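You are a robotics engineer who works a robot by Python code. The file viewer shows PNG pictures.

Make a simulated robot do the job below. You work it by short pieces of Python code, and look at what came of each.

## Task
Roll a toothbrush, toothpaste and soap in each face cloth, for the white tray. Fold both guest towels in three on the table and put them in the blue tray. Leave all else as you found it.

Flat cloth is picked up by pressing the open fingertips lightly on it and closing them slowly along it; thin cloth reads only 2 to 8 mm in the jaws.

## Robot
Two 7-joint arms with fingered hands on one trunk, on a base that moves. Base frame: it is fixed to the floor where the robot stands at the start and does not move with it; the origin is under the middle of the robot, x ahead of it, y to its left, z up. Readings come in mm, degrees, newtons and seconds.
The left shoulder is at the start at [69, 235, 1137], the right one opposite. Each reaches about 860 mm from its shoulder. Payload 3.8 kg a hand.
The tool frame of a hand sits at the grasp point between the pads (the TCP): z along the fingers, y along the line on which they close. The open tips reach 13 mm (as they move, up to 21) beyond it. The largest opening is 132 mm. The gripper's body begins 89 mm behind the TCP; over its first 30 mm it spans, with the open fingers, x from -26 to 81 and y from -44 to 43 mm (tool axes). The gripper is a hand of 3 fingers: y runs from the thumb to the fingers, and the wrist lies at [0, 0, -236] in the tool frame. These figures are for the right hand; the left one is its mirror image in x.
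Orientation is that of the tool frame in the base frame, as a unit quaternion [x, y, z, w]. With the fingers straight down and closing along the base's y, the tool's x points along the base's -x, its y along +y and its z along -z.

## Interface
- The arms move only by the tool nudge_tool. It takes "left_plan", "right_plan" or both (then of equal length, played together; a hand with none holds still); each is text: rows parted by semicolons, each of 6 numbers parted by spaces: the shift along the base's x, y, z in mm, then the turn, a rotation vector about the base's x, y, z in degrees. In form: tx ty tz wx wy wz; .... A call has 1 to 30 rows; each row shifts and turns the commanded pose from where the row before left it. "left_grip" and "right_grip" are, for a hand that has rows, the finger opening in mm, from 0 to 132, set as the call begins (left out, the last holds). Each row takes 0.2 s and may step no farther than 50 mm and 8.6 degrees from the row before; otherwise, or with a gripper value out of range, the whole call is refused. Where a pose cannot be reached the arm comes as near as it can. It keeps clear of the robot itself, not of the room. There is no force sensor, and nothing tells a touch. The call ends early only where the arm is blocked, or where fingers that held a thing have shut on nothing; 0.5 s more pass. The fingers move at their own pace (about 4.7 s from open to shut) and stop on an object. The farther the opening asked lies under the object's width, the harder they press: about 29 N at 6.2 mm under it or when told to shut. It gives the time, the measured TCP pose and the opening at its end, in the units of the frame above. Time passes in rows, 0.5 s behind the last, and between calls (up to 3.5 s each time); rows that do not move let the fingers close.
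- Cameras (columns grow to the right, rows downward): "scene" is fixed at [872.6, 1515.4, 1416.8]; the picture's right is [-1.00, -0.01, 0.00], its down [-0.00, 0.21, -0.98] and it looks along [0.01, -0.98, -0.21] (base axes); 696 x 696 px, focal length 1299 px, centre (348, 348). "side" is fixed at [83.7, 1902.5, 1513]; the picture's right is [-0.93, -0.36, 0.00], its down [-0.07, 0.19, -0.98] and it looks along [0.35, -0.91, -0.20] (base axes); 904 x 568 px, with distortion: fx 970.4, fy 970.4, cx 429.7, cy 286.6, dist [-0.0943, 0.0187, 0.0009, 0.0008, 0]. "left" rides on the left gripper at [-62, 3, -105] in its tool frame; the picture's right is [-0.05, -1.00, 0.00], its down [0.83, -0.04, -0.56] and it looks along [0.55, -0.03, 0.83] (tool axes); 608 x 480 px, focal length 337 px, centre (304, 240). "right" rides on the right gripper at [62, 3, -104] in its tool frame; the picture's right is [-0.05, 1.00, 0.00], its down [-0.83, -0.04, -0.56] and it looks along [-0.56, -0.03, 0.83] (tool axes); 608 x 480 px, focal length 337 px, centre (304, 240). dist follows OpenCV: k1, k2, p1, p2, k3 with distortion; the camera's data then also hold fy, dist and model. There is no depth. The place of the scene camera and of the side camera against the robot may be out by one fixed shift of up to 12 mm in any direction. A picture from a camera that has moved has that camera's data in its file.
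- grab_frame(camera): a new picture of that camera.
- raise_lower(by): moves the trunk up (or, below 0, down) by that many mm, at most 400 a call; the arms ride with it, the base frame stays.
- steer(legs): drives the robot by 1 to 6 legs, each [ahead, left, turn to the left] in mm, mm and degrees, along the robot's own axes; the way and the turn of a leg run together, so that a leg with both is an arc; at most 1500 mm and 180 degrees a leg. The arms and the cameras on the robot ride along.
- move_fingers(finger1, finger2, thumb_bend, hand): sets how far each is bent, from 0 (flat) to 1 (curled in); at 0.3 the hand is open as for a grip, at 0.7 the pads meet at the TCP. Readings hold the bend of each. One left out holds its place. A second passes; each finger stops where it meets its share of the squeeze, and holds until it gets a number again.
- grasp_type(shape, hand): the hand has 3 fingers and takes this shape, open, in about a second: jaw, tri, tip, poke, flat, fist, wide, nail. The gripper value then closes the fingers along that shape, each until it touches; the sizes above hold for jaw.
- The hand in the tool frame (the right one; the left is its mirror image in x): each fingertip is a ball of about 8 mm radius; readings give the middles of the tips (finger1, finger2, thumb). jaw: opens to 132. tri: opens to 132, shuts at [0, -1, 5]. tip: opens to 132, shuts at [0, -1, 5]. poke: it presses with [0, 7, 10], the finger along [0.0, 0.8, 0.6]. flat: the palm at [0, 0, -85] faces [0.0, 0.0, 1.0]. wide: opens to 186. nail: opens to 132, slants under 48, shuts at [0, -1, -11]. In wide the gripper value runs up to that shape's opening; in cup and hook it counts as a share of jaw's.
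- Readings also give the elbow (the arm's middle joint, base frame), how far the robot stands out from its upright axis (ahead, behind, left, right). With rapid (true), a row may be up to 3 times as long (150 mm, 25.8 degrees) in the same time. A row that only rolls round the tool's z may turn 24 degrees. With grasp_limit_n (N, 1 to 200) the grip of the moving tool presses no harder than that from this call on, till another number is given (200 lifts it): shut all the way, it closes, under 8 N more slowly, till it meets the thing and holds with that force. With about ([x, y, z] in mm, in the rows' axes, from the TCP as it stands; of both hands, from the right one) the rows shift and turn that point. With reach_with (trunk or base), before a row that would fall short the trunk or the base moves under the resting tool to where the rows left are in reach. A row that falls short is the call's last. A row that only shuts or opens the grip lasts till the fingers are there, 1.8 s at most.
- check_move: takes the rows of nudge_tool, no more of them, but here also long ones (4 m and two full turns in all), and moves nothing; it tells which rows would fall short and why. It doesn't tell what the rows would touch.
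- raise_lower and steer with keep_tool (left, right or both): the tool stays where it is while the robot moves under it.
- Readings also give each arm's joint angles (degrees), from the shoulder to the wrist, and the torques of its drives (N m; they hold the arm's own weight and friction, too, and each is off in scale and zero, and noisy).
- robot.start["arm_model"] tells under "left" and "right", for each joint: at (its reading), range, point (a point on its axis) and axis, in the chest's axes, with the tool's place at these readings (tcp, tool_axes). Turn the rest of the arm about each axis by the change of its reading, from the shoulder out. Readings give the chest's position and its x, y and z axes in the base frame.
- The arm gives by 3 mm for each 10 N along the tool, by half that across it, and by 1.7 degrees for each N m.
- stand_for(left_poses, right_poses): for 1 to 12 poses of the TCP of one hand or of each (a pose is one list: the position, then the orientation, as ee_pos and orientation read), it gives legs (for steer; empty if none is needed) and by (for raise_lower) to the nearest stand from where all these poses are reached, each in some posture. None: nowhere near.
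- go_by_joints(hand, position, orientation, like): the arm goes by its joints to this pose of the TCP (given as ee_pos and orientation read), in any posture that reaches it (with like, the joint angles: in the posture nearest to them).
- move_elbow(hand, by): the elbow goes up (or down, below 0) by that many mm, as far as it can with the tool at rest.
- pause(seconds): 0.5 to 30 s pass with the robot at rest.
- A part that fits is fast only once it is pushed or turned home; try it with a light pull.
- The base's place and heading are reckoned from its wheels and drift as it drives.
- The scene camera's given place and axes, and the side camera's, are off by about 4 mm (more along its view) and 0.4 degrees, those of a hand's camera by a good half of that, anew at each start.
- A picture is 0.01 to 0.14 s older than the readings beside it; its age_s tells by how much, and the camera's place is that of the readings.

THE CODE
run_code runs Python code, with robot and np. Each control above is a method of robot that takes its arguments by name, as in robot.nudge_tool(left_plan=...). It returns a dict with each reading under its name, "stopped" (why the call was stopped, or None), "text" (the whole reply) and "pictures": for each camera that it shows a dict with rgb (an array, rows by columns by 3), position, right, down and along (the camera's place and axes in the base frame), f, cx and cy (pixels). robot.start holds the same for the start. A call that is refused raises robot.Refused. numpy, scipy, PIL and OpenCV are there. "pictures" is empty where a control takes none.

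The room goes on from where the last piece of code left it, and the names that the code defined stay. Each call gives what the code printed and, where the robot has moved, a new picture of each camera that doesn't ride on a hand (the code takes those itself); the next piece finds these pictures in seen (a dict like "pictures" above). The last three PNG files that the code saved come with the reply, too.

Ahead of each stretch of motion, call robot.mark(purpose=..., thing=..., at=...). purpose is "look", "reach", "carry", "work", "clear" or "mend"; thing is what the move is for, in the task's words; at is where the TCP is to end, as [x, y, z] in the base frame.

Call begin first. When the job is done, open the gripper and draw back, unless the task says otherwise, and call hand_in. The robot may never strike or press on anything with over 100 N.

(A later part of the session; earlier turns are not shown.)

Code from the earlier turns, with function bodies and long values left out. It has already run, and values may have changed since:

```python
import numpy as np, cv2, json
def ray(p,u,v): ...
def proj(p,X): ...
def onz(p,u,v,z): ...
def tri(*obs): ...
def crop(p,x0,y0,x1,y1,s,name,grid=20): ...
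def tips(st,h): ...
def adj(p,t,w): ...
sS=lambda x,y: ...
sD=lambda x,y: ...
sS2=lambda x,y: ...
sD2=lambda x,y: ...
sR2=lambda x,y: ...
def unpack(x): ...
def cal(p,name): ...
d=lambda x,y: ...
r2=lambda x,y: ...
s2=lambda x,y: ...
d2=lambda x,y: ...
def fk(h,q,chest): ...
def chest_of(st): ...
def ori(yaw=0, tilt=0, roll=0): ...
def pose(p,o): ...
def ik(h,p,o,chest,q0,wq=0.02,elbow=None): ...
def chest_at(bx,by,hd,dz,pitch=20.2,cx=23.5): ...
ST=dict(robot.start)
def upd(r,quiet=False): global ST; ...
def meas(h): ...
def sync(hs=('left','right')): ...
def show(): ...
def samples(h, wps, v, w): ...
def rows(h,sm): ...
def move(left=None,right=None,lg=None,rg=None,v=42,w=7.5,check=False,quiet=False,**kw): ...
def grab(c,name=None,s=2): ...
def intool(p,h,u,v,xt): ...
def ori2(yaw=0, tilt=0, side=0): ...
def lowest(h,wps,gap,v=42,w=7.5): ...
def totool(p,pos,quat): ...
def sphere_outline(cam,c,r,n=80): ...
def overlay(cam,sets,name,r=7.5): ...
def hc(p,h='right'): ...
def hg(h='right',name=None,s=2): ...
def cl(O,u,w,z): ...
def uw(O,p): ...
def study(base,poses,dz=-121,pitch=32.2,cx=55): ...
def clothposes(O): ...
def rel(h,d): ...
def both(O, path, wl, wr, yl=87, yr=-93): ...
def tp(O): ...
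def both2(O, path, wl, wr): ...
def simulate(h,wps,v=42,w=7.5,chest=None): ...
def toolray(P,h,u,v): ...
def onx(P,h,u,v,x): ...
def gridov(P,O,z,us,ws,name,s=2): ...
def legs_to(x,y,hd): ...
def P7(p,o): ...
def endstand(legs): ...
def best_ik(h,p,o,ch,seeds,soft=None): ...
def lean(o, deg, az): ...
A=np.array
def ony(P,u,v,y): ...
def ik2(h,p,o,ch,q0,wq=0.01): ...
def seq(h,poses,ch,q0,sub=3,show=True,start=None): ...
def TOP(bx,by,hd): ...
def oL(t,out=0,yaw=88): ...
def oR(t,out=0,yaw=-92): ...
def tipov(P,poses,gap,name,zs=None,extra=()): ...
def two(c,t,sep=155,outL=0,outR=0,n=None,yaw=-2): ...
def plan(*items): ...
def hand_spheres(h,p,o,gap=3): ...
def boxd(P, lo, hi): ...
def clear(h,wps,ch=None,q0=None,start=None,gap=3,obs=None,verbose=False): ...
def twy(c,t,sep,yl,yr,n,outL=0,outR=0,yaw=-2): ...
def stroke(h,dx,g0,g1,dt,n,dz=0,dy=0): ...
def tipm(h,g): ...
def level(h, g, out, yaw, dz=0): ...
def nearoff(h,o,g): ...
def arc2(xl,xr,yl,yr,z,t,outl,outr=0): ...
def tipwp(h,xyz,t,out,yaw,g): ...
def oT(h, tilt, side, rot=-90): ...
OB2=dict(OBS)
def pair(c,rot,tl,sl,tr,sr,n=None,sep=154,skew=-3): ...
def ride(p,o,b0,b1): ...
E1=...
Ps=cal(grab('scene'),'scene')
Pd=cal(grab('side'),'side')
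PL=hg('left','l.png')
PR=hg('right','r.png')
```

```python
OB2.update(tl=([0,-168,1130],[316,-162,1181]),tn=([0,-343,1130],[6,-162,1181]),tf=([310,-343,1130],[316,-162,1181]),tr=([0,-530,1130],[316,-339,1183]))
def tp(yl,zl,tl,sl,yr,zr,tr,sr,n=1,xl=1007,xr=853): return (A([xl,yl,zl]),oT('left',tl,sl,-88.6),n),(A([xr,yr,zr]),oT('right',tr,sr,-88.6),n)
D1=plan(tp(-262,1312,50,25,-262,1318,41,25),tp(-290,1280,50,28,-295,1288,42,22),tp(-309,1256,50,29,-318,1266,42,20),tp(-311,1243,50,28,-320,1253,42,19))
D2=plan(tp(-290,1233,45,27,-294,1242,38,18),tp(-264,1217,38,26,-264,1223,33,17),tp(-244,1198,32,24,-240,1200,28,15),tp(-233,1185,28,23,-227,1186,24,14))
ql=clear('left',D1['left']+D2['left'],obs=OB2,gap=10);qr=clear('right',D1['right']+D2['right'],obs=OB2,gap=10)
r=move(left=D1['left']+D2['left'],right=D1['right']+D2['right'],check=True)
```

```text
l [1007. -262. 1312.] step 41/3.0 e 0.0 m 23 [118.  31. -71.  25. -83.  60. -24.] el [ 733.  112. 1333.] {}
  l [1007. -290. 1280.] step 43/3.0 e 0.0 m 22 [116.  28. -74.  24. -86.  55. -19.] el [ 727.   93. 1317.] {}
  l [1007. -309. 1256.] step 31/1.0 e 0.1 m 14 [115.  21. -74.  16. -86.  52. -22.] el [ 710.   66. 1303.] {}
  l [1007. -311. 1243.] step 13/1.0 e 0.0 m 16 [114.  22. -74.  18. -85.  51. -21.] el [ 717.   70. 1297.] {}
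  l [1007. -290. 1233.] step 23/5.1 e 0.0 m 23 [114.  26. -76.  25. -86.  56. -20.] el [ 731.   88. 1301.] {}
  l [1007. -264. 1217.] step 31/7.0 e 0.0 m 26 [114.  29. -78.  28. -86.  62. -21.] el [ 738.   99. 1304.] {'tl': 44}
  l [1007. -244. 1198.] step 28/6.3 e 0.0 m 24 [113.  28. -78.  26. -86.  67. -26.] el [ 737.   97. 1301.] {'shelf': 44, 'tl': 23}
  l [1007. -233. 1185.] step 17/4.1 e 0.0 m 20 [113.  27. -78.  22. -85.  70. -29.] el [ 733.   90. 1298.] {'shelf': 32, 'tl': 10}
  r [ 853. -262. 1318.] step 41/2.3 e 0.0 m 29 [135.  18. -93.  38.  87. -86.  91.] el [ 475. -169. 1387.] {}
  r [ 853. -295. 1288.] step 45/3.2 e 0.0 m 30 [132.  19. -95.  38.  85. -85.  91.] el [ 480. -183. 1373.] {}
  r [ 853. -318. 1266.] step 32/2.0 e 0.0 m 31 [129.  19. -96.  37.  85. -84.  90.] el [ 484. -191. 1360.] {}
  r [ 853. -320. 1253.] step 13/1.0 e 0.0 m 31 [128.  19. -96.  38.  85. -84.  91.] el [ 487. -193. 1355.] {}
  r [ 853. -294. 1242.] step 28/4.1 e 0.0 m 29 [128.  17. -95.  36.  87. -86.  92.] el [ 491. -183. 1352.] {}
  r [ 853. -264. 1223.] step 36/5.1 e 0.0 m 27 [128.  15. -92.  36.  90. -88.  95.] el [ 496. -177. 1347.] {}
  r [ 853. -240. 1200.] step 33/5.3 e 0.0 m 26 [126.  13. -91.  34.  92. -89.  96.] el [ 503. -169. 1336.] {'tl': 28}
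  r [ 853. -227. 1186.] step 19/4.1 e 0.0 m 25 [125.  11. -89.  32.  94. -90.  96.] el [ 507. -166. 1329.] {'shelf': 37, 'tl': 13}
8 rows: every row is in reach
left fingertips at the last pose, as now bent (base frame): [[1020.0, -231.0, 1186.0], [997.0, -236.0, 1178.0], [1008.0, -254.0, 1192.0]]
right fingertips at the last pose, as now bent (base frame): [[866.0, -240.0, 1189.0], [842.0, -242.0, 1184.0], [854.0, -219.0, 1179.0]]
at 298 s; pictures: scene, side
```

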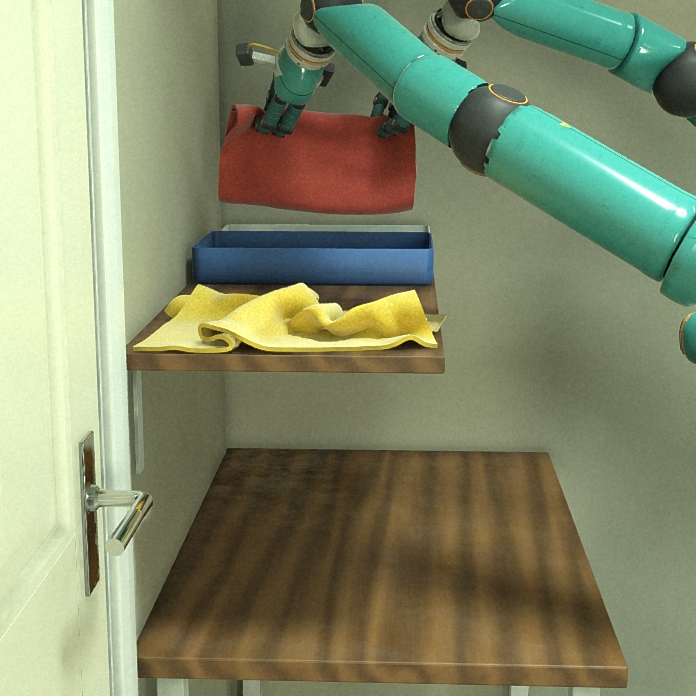

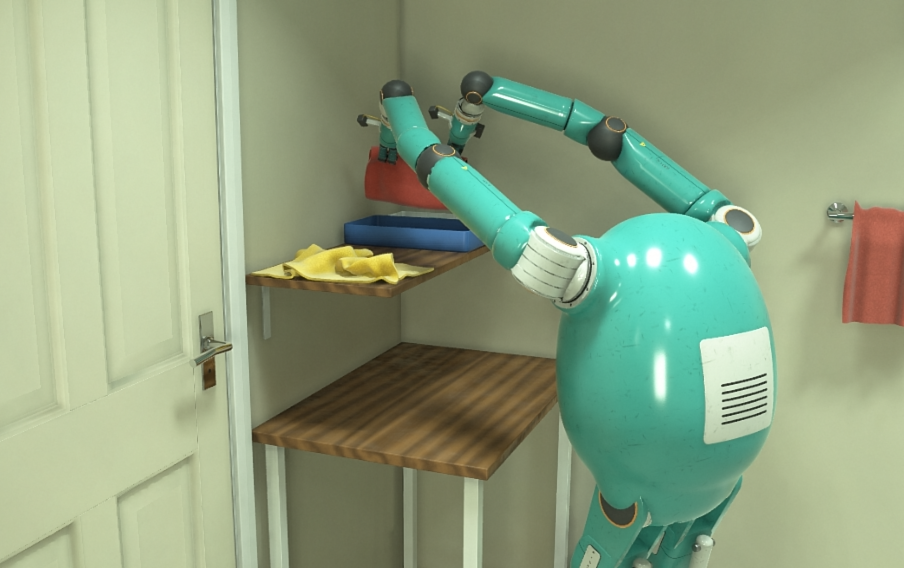

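```python
D1=plan(tp(-262,1312,50,25,-262,1318,41,25,2),tp(-290,1280,50,28,-295,1288,42,22,2),tp(-308,1252,50,29,-316,1262,42,20,2))
robot.mark(purpose="carry",thing="guest towel",at=[930,-230,1185])
r=move(**D1)
Ps=cal(grab('scene'),'scene');Pd=cal(grab('side'),'side')
crop(Ps,160,100,480,320,4,'a.png')
PL=hg('left','l.png');PR=hg('right','r.png')
```

```text
t 299.6 stopped None base [336.4, 111.4, -36.1] chest [319.9, 118.4, 1182.0]
left [1006.  -307.7 1252.1] err [-1.   0.3  0.1] [-0.1 -0.1 -0. ] gap 8.3 q [114.3, 24.5, -75.3, 22.7, -87.6, 51.3, -17.3] elb [723.1, 79.9, 1302.0]
right [ 853.3 -316.  1262.1] err [0.3 0.  0.1] [ 0.  -0.1 -0.1] gap 9.4 q [129.3, 19.1, -96.8, 38.5, 85.6, -83.6, 90.9] elb [484.0, -192.9, 1362.0]
at 301 s; pictures: scene, side, a.png, l.png, r.png
```

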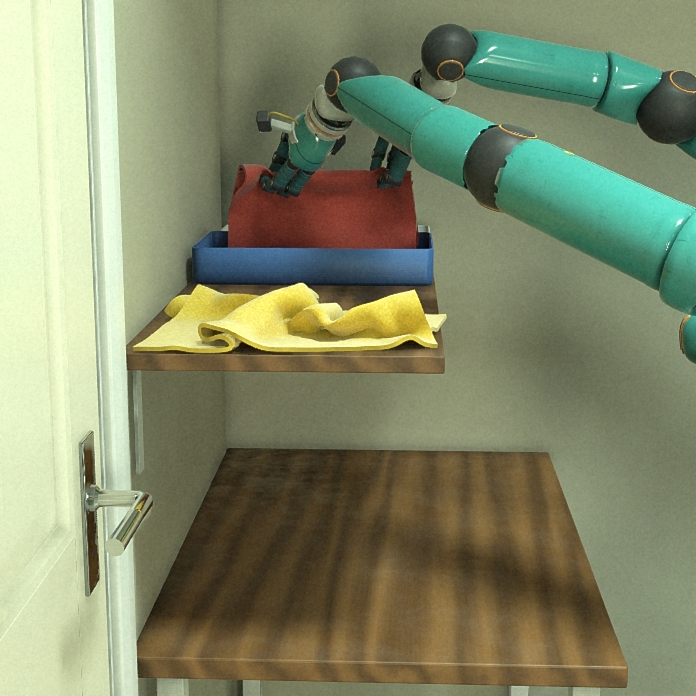

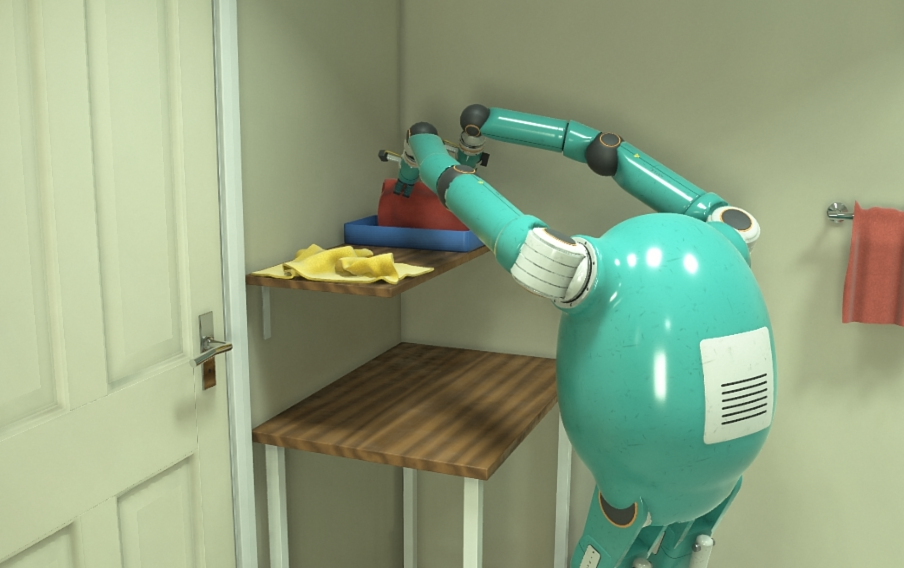

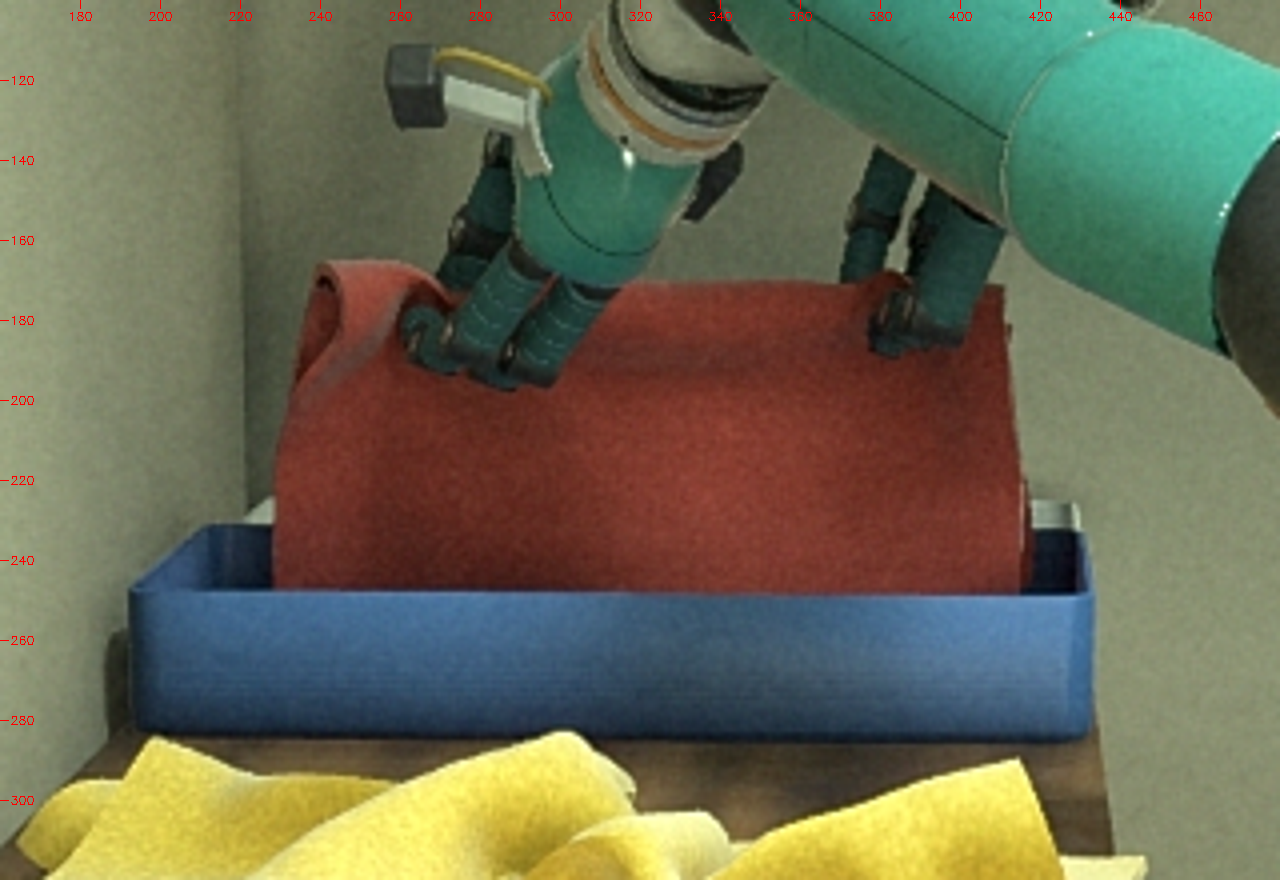

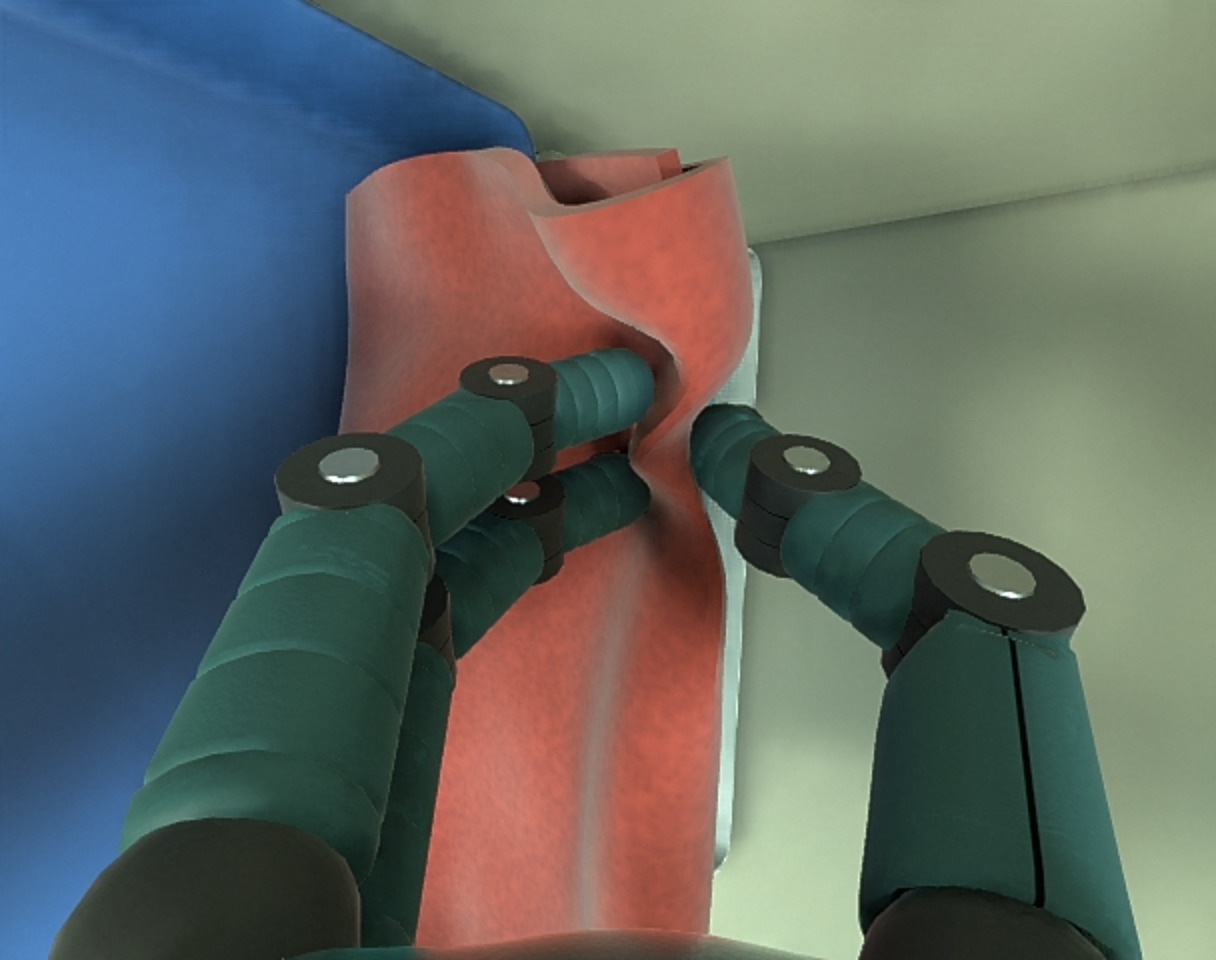

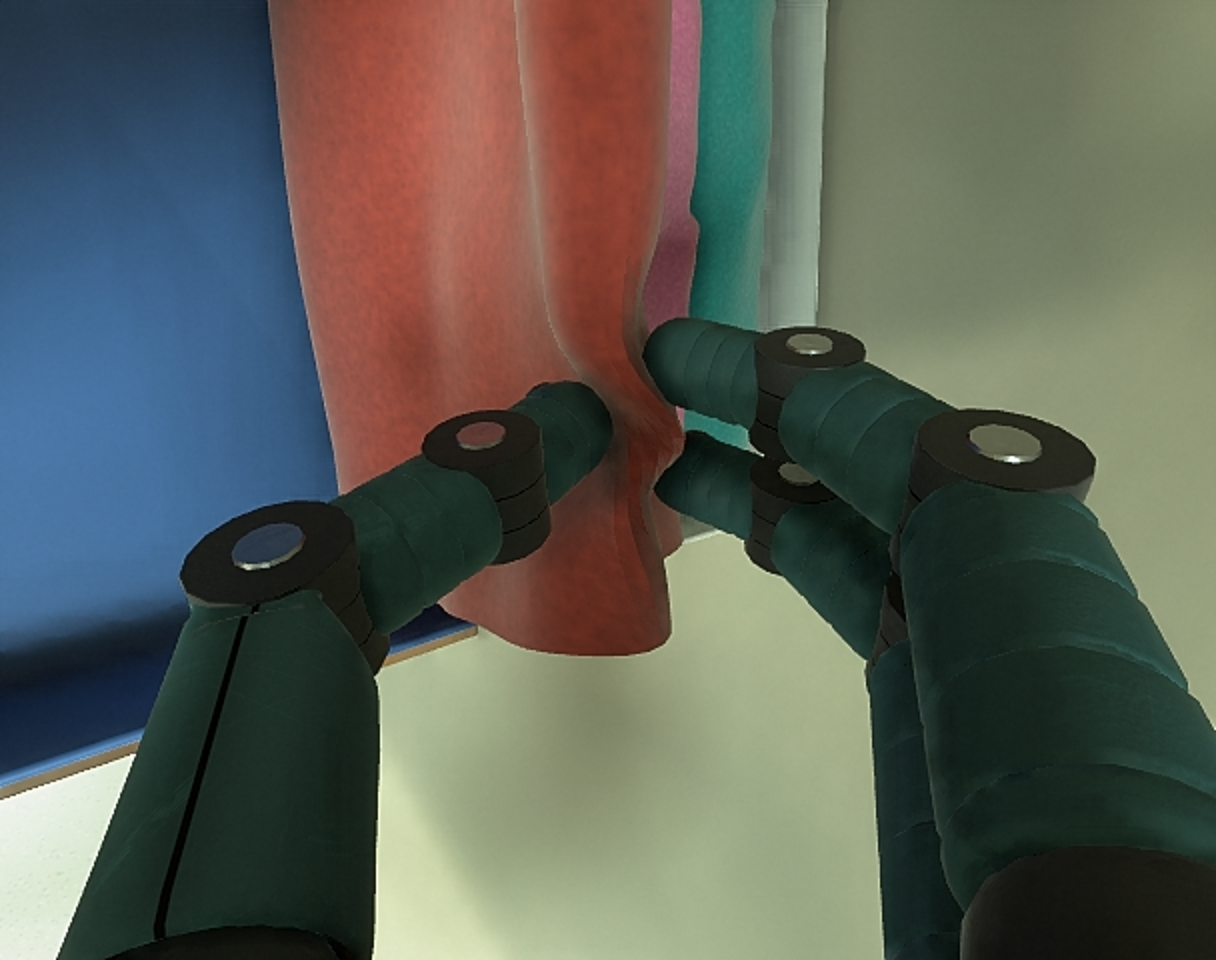

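```python
for z in (1142,1152): print(z,[np.round(onz(PR,*uv,z)) for uv in [(134,3),(147,120),(168,245)]],[np.round(onz(PL,*uv,z)) for uv in [(174,98),(175,160),(171,215)]])
print('far right rim corner',np.round(onz(PL,258,57,1181)),np.round(onz(PL,268,75,1181)))
```

```text
1142 [array([ 958., -305., 1142.]), array([ 899., -302., 1142.]), array([ 825., -303., 1142.])] [array([1074., -315., 1142.]), array([1039., -315., 1142.]), array([1006., -313., 1142.])]
1152 [array([ 954., -302., 1152.]), array([ 898., -299., 1152.]), array([ 828., -300., 1152.])] [array([1071., -310., 1152.]), array([1037., -310., 1152.]), array([1006., -307., 1152.])]
far right rim corner [1098. -345. 1181.] [1090. -353. 1181.]
at 301 s; pictures: none, as the robot has not moved
```

```python
D2=plan(tp(-314,1243,50,29,-323,1252,42,19),tp(-300,1231,47,28,-305,1238,39,18),tp(-277,1215,41,27,-279,1219,35,17),tp(-256,1197,35,25,-254,1199,30,15),tp(-242,1183,29,23,-236,1183,25,14))
ql=clear('left',D2['left'],obs=OB2,gap=10);qr=clear('right',D2['right'],obs=OB2,gap=10)
r=move(**D2)
Ps=cal(grab('scene'),'scene');Pd=cal(grab('side'),'side')
crop(Ps,160,100,480,320,4,'a.png')
PL=hg('left','l.png');PR=hg('right','r.png')
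```

```text
l [1007. -314. 1243.] step 11/0.0 e 0.0 m 14 [114.  21. -75.  16. -86.  51. -21.] el [ 711.   64. 1296.] {}
  l [1007. -300. 1231.] step 18/3.1 e 0.0 m 23 [113.  26. -76.  25. -87.  53. -18.] el [ 730.   86. 1297.] {}
  l [1007. -277. 1215.] step 28/6.0 e 0.0 m 27 [113.  29. -78.  29. -88.  58. -18.] el [ 739.   99. 1299.] {}
  l [1007. -256. 1197.] step 28/6.3 e 0.0 m 27 [112.  29. -78.  29. -87.  63. -22.] el [ 742.  101. 1298.] {'shelf': 43, 'tl': 26}
  l [1007. -242. 1183.] step 20/6.3 e 0.1 m 13 [114.  23. -78.  15. -84.  69. -33.] el [ 719.   72. 1294.] {'shelf': 30, 'tl': 12}
  r [ 853. -323. 1252.] step 12/1.0 e 0.0 m 31 [128.  19. -97.  38.  85. -84.  91.] el [ 486. -194. 1356.] {}
  r [ 853. -305. 1238.] step 23/3.1 e 0.0 m 30 [128.  18. -96.  37.  87. -85.  92.] el [ 490. -189. 1352.] {}
  r [ 853. -279. 1219.] step 32/4.1 e 0.0 m 29 [127.  16. -95.  38.  89. -86.  95.] el [ 494. -184. 1347.] {}
  r [ 853. -254. 1199.] step 32/5.3 e 0.0 m 27 [126.  13. -93.  35.  92. -88.  96.] el [ 502. -173. 1337.] {'tl': 33}
  r [ 853. -236. 1183.] step 24/5.1 e 0.0 m 26 [125.  12. -91.  33.  95. -89.  97.] el [ 506. -171. 1330.] {'shelf': 34, 'tl': 16}
t 302.5 stopped None base [336.4, 111.3, -36.1] chest [320.2, 118.0, 1181.9]
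left [1006.4 -242.5 1183.6] err [-0.6 -0.5  0.6] [-0.2  0.1 -0. ] gap 7.3 q [113.2, 24.6, -77.5, 18.8, -85.2, 69.0, -30.5] elb [726.9, 80.1, 1294.9]
right [ 853.5 -235.3 1182.9] err [ 0.5  0.7 -0.1] [-0.1 -0.1 -0.1] gap 9.2 q [124.6, 12.4, -89.0, 33.6, 92.8, -89.6, 97.1] elb [505.9, -171.9, 1328.0]
at 303 s; pictures: scene, side, a.png, l.png, r.png
```

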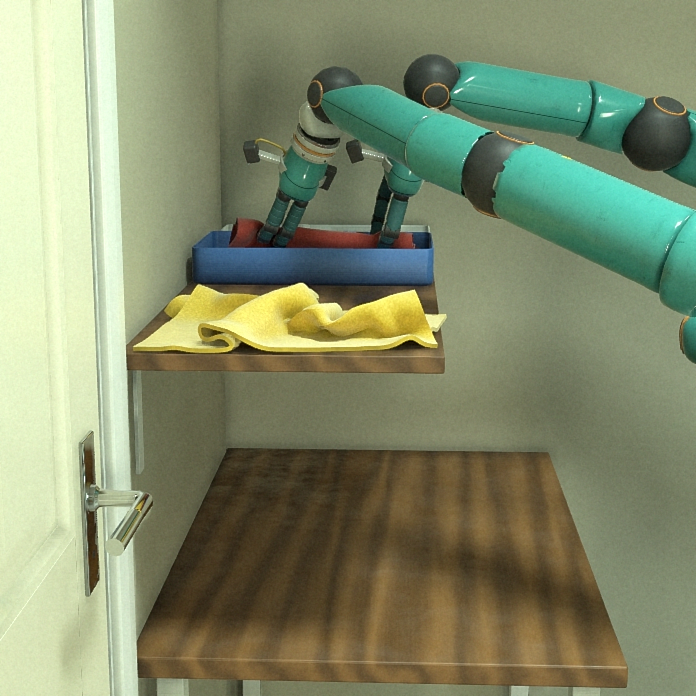

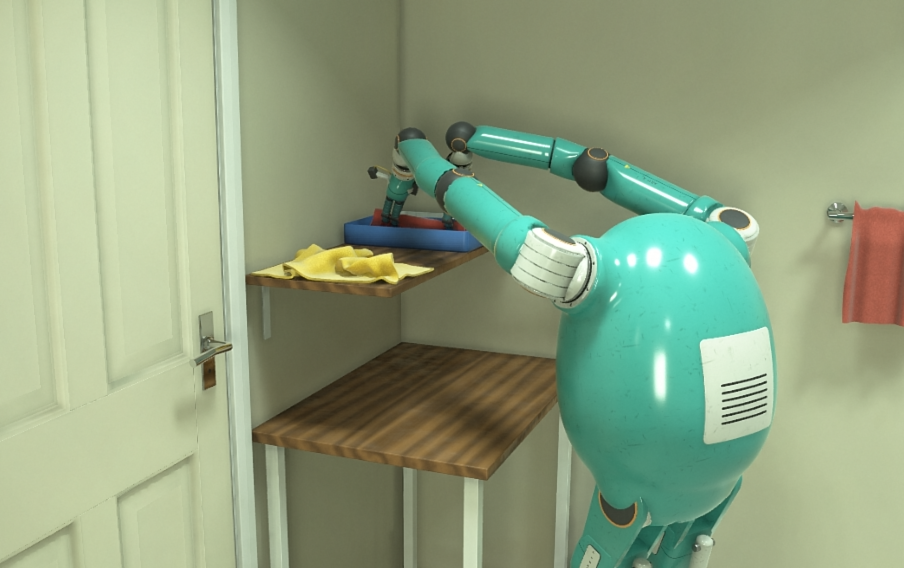

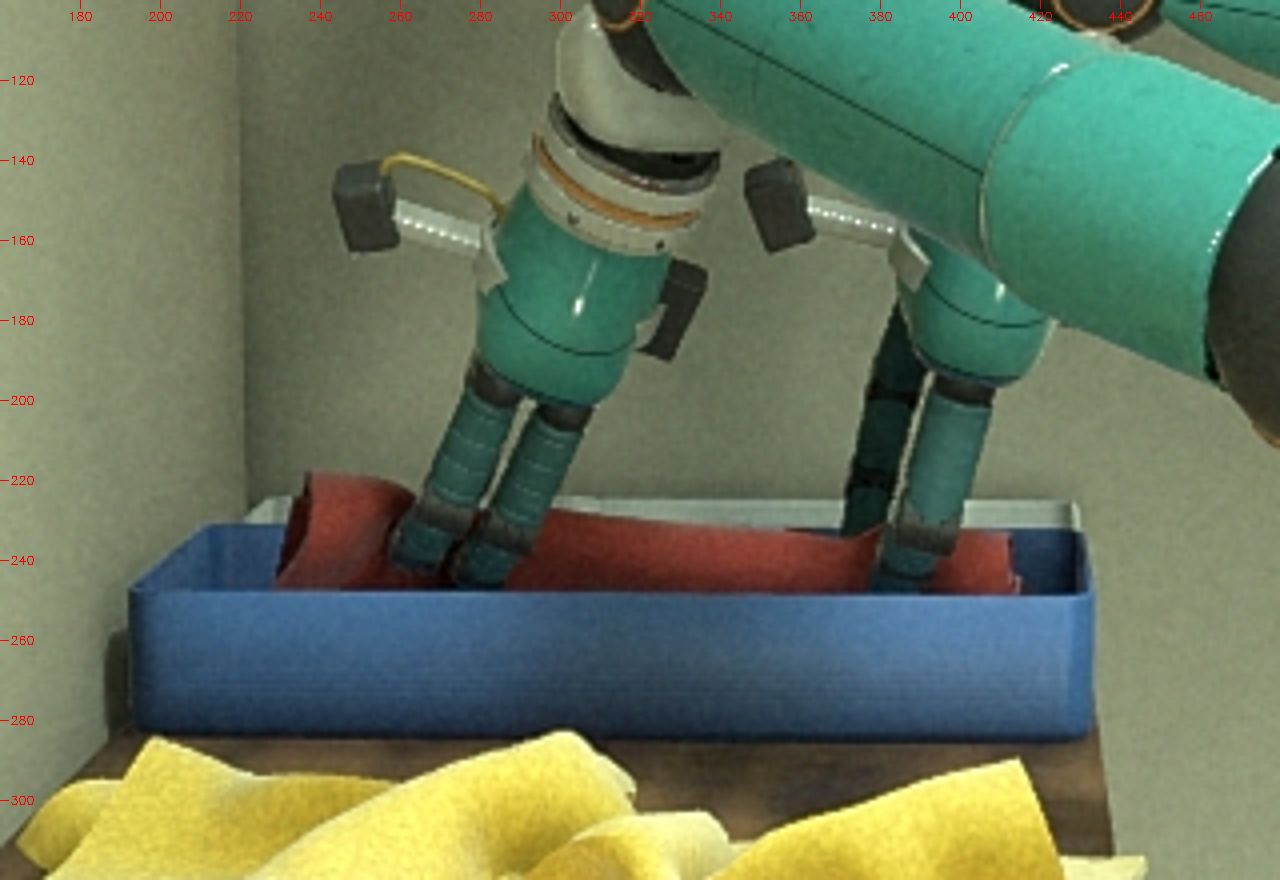

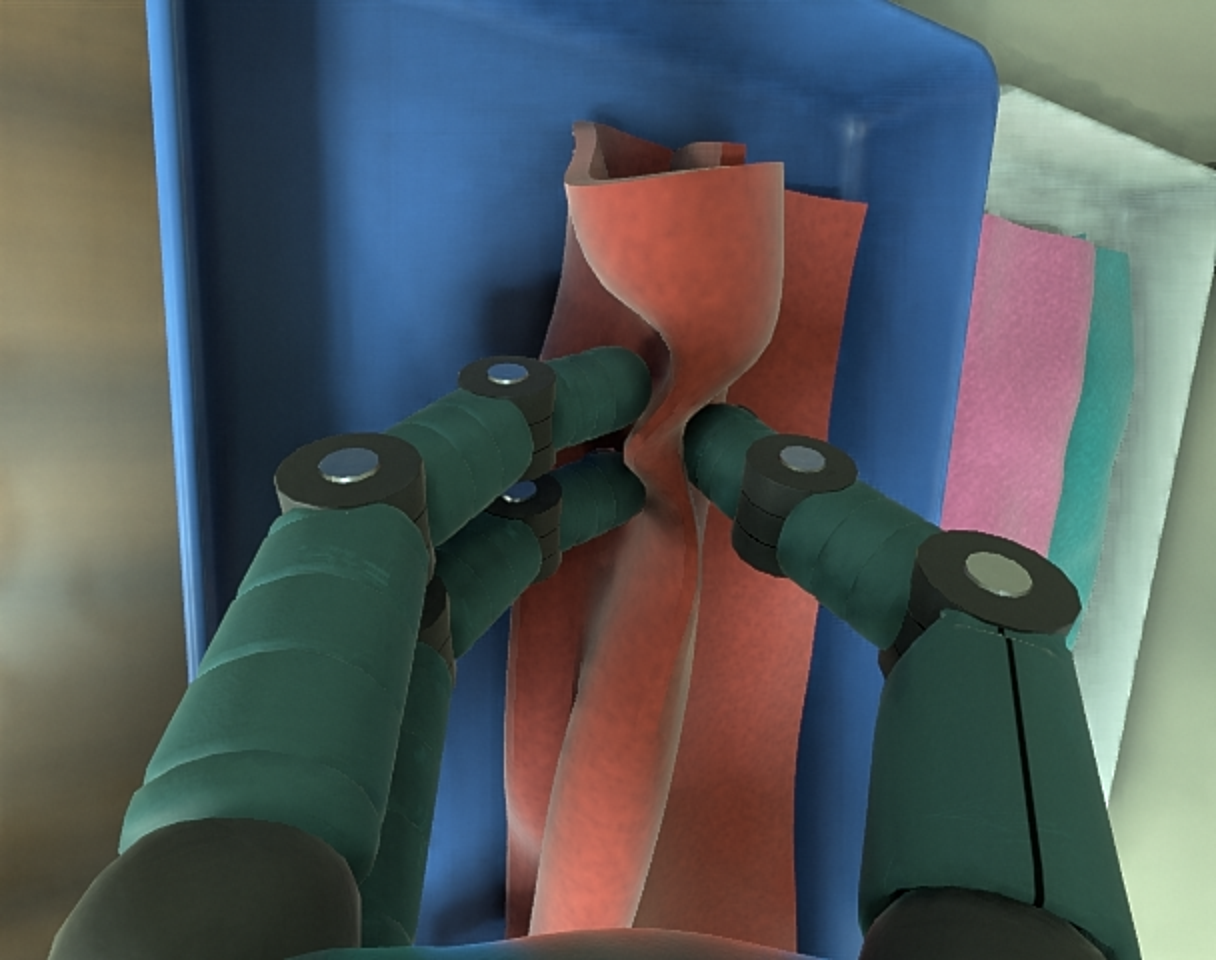

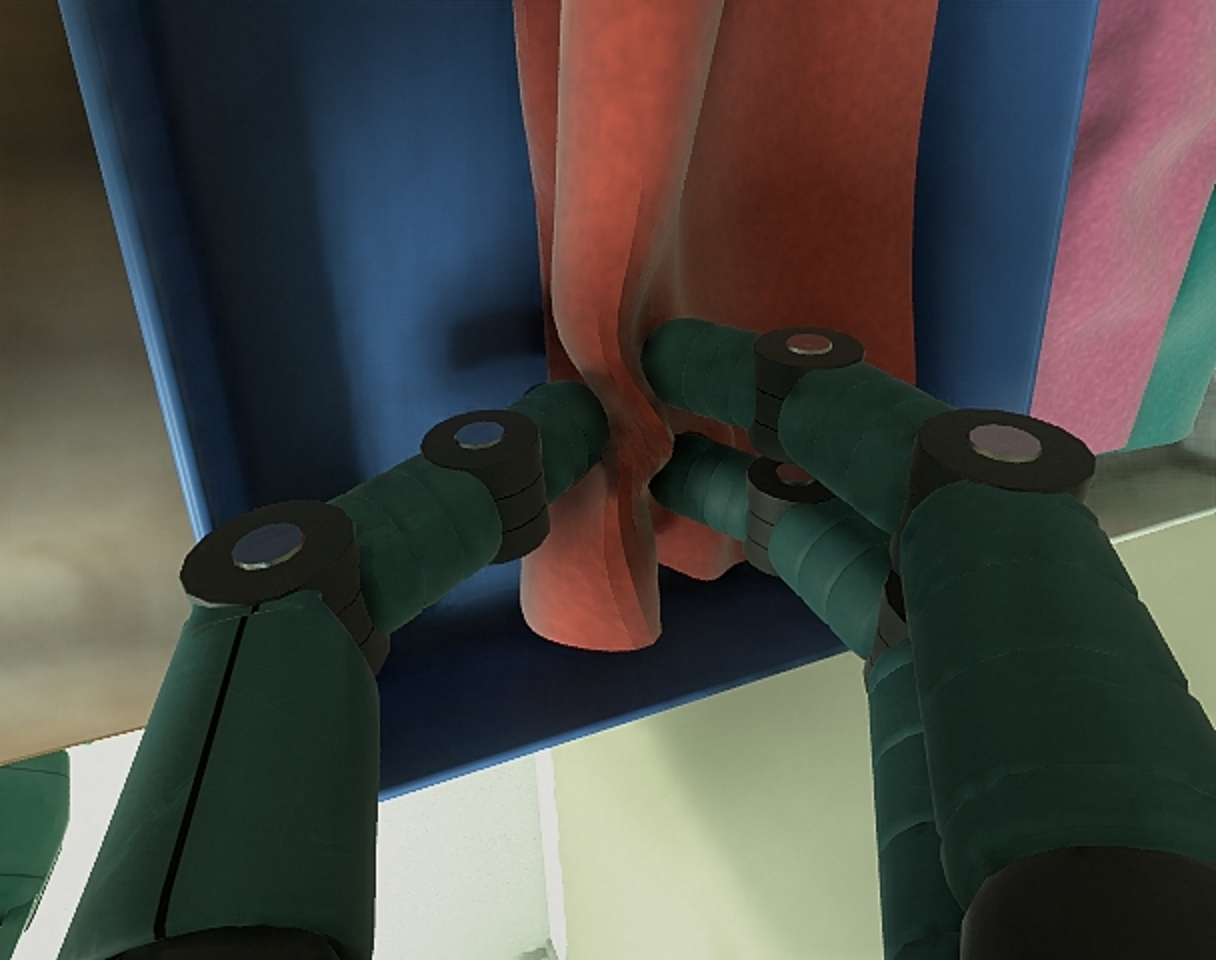

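```python
print('free edge',[np.round(onz(PR,*uv,1158)) for uv in [(468,3),(457,130),(458,200)]],[np.round(onz(PL,*uv,1158)) for uv in [(433,102),(414,215),(398,380)]])
print('rims',[np.round(onz(PR,*uv,1181)) for uv in [(38,3),(103,265),(548,3),(516,205)]],[np.round(onz(PL,*uv,1181)) for uv in [(78,3),(97,335),(498,45),(472,260)]])
D3=plan(tp(-228,1180,22,28,-222,1178,17,14))
D4=plan(tp(-227,1183,22,28,-221,1181,17,14),tp(-225,1188,22,28,-219,1186,17,14),tp(-220,1197,23,28,-214,1195,18,15),tp(-211,1212,25,28,-205,1210,20,16),tp(-200,1240,28,28,-194,1238,22,19),tp(-190,1275,32,28,-184,1273,24,24))
for h in ('left','right'):
    q=clear(h,D3[h],obs=OB2,gap=10);clear(h,D4[h],q0=q,start=D3[h][-1][:2],obs=OB2,gap=30)
```

```text
free edge [array([ 930., -330., 1158.]), array([ 875., -330., 1158.]), array([ 839., -336., 1158.])] [array([1064., -333., 1158.]), array([1003., -326., 1158.]), array([ 900., -325., 1158.])]
rims [array([ 915., -170., 1181.]), array([ 848., -168., 1181.]), array([ 925., -350., 1181.]), array([ 838., -350., 1181.])] [array([1066., -174., 1181.]), array([ 975., -171., 1181.]), array([1089., -348., 1181.]), array([ 980., -349., 1181.])]
  l [1007. -228. 1180.] step 14/8.7 e 0.0 m 21 [114.  25. -83.  23. -90.  72. -26.] el [ 725.   81. 1299.] {'shelf': 27, 'tl': 8}
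  l [1007. -227. 1183.] step 3/0.0 e 0.0 m 21 [115.  25. -82.  23. -90.  72. -26.] el [ 725.   81. 1301.] {'shelf': 26, 'tl': 2}
  l [1007. -225. 1188.] step 5/0.0 e 0.0 m 21 [115.  25. -82.  23. -90.  73. -27.] el [ 725.   82. 1303.] {'shelf': 31, 'tl': 5}
  l [1007. -220. 1197.] step 10/1.0 e 0.0 m 26 [115.  28. -82.  28. -90.  73. -24.] el [ 734.   96. 1310.] {'shelf': 40, 'tl': 6}
  l [1007. -211. 1212.] step 17/2.0 e 0.0 m 33 [116.  33. -82.  35. -90.  72. -21.] el [ 746.  119. 1319.] {'tl': 15}
  l [1007. -200. 1240.] step 30/3.0 e 0.0 m 38 [117.  37. -81.  40. -89.  72. -19.] el [ 752.  140. 1331.] {'tl': 33}
  l [1007. -190. 1275.] step 36/4.0 e 0.0 m 40 [119.  41. -79.  42. -88.  72. -19.] el [ 755.  157. 1344.] {}
  r [ 853. -222. 1178.] step 15/8.0 e 0.0 m 25 [123.  13. -85.  30.  97. -90.  96.] el [ 507. -175. 1324.] {'shelf': 31, 'tl': 9, 'tn': 42}
  r [ 853. -221. 1181.] step 3/0.0 e 0.0 m 24 [124.  12. -85.  29.  97. -91.  95.] el [ 508. -172. 1325.] {'shelf': 31, 'tl': 6, 'tn': 45}
  r [ 853. -219. 1186.] step 5/0.0 e 0.0 m 24 [124.  11. -85.  28.  97. -91.  94.] el [ 509. -167. 1326.] {'shelf': 36, 'tl': 6}
  r [ 853. -214. 1195.] step 10/1.4 e 0.0 m 24 [125.  12. -85.  30.  97. -91.  96.] el [ 505. -169. 1333.] {'shelf': 44, 'tl': 10}
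  r [ 853. -205. 1210.] step 17/2.2 e 0.0 m 24 [127.  12. -85.  31.  96. -91.  97.] el [ 503. -162. 1341.] {'tl': 15}
  r [ 853. -194. 1238.] step 30/3.5 e 0.0 m 25 [130.  13. -85.  35.  95. -90.  99.] el [ 496. -161. 1357.] {'tl': 36}
  r [ 853. -184. 1273.] step 36/5.3 e 0.0 m 27 [133.  16. -84.  40.  94. -88. 101.] el [ 483. -167. 1377.] {}
at 303 s; pictures: none, as the robot has not moved
```

```python
D3=plan(tp(-232,1180,22,28,-226,1178,17,14,2))
D4=plan(tp(-231,1183,22,28,-225,1181,17,14),tp(-229,1190,22,28,-223,1188,17,14),tp(-224,1201,23,28,-218,1199,18,15),tp(-215,1218,25,28,-209,1216,20,16),tp(-203,1246,28,28,-197,1244,22,19),tp(-192,1280,32,28,-186,1278,24,24))
r=move(**D3,quiet=True)
robot.mark(purpose="clear",thing="guest towel",at=[930,-189,1279])
r=move(**D4,lg=34,rg=34,grasp_limit_n=200)
Ps=cal(grab('scene'),'scene');Pd=cal(grab('side'),'side')
crop(Ps,130,140,480,380,4,'a.png')
PL=hg('left','l.png');PR=hg('right','r.png')
```

```text
t 306.0 stopped None base [336.5, 111.3, -36.1] chest [320.8, 117.6, 1181.7]
left [1006.8 -192.1 1280.5] err [-0.2 -0.1  0.5] [ 0.2 -0.2  0.1] gap 34.2 q [119.6, 39.8, -79.4, 40.0, -87.6, 72.2, -19.4] elb [750.9, 152.2, 1347.2]
right [ 852.8 -185.7 1277.9] err [-0.2  0.3 -0.1] [-0.2 -0.2 -0. ] gap 34.7 q [133.6, 16.5, -86.2, 39.7, 96.0, -87.9, 100.4] elb [481.0, -164.8, 1380.9]
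at 306 s; pictures: scene, side, a.png, l.png, r.png
```

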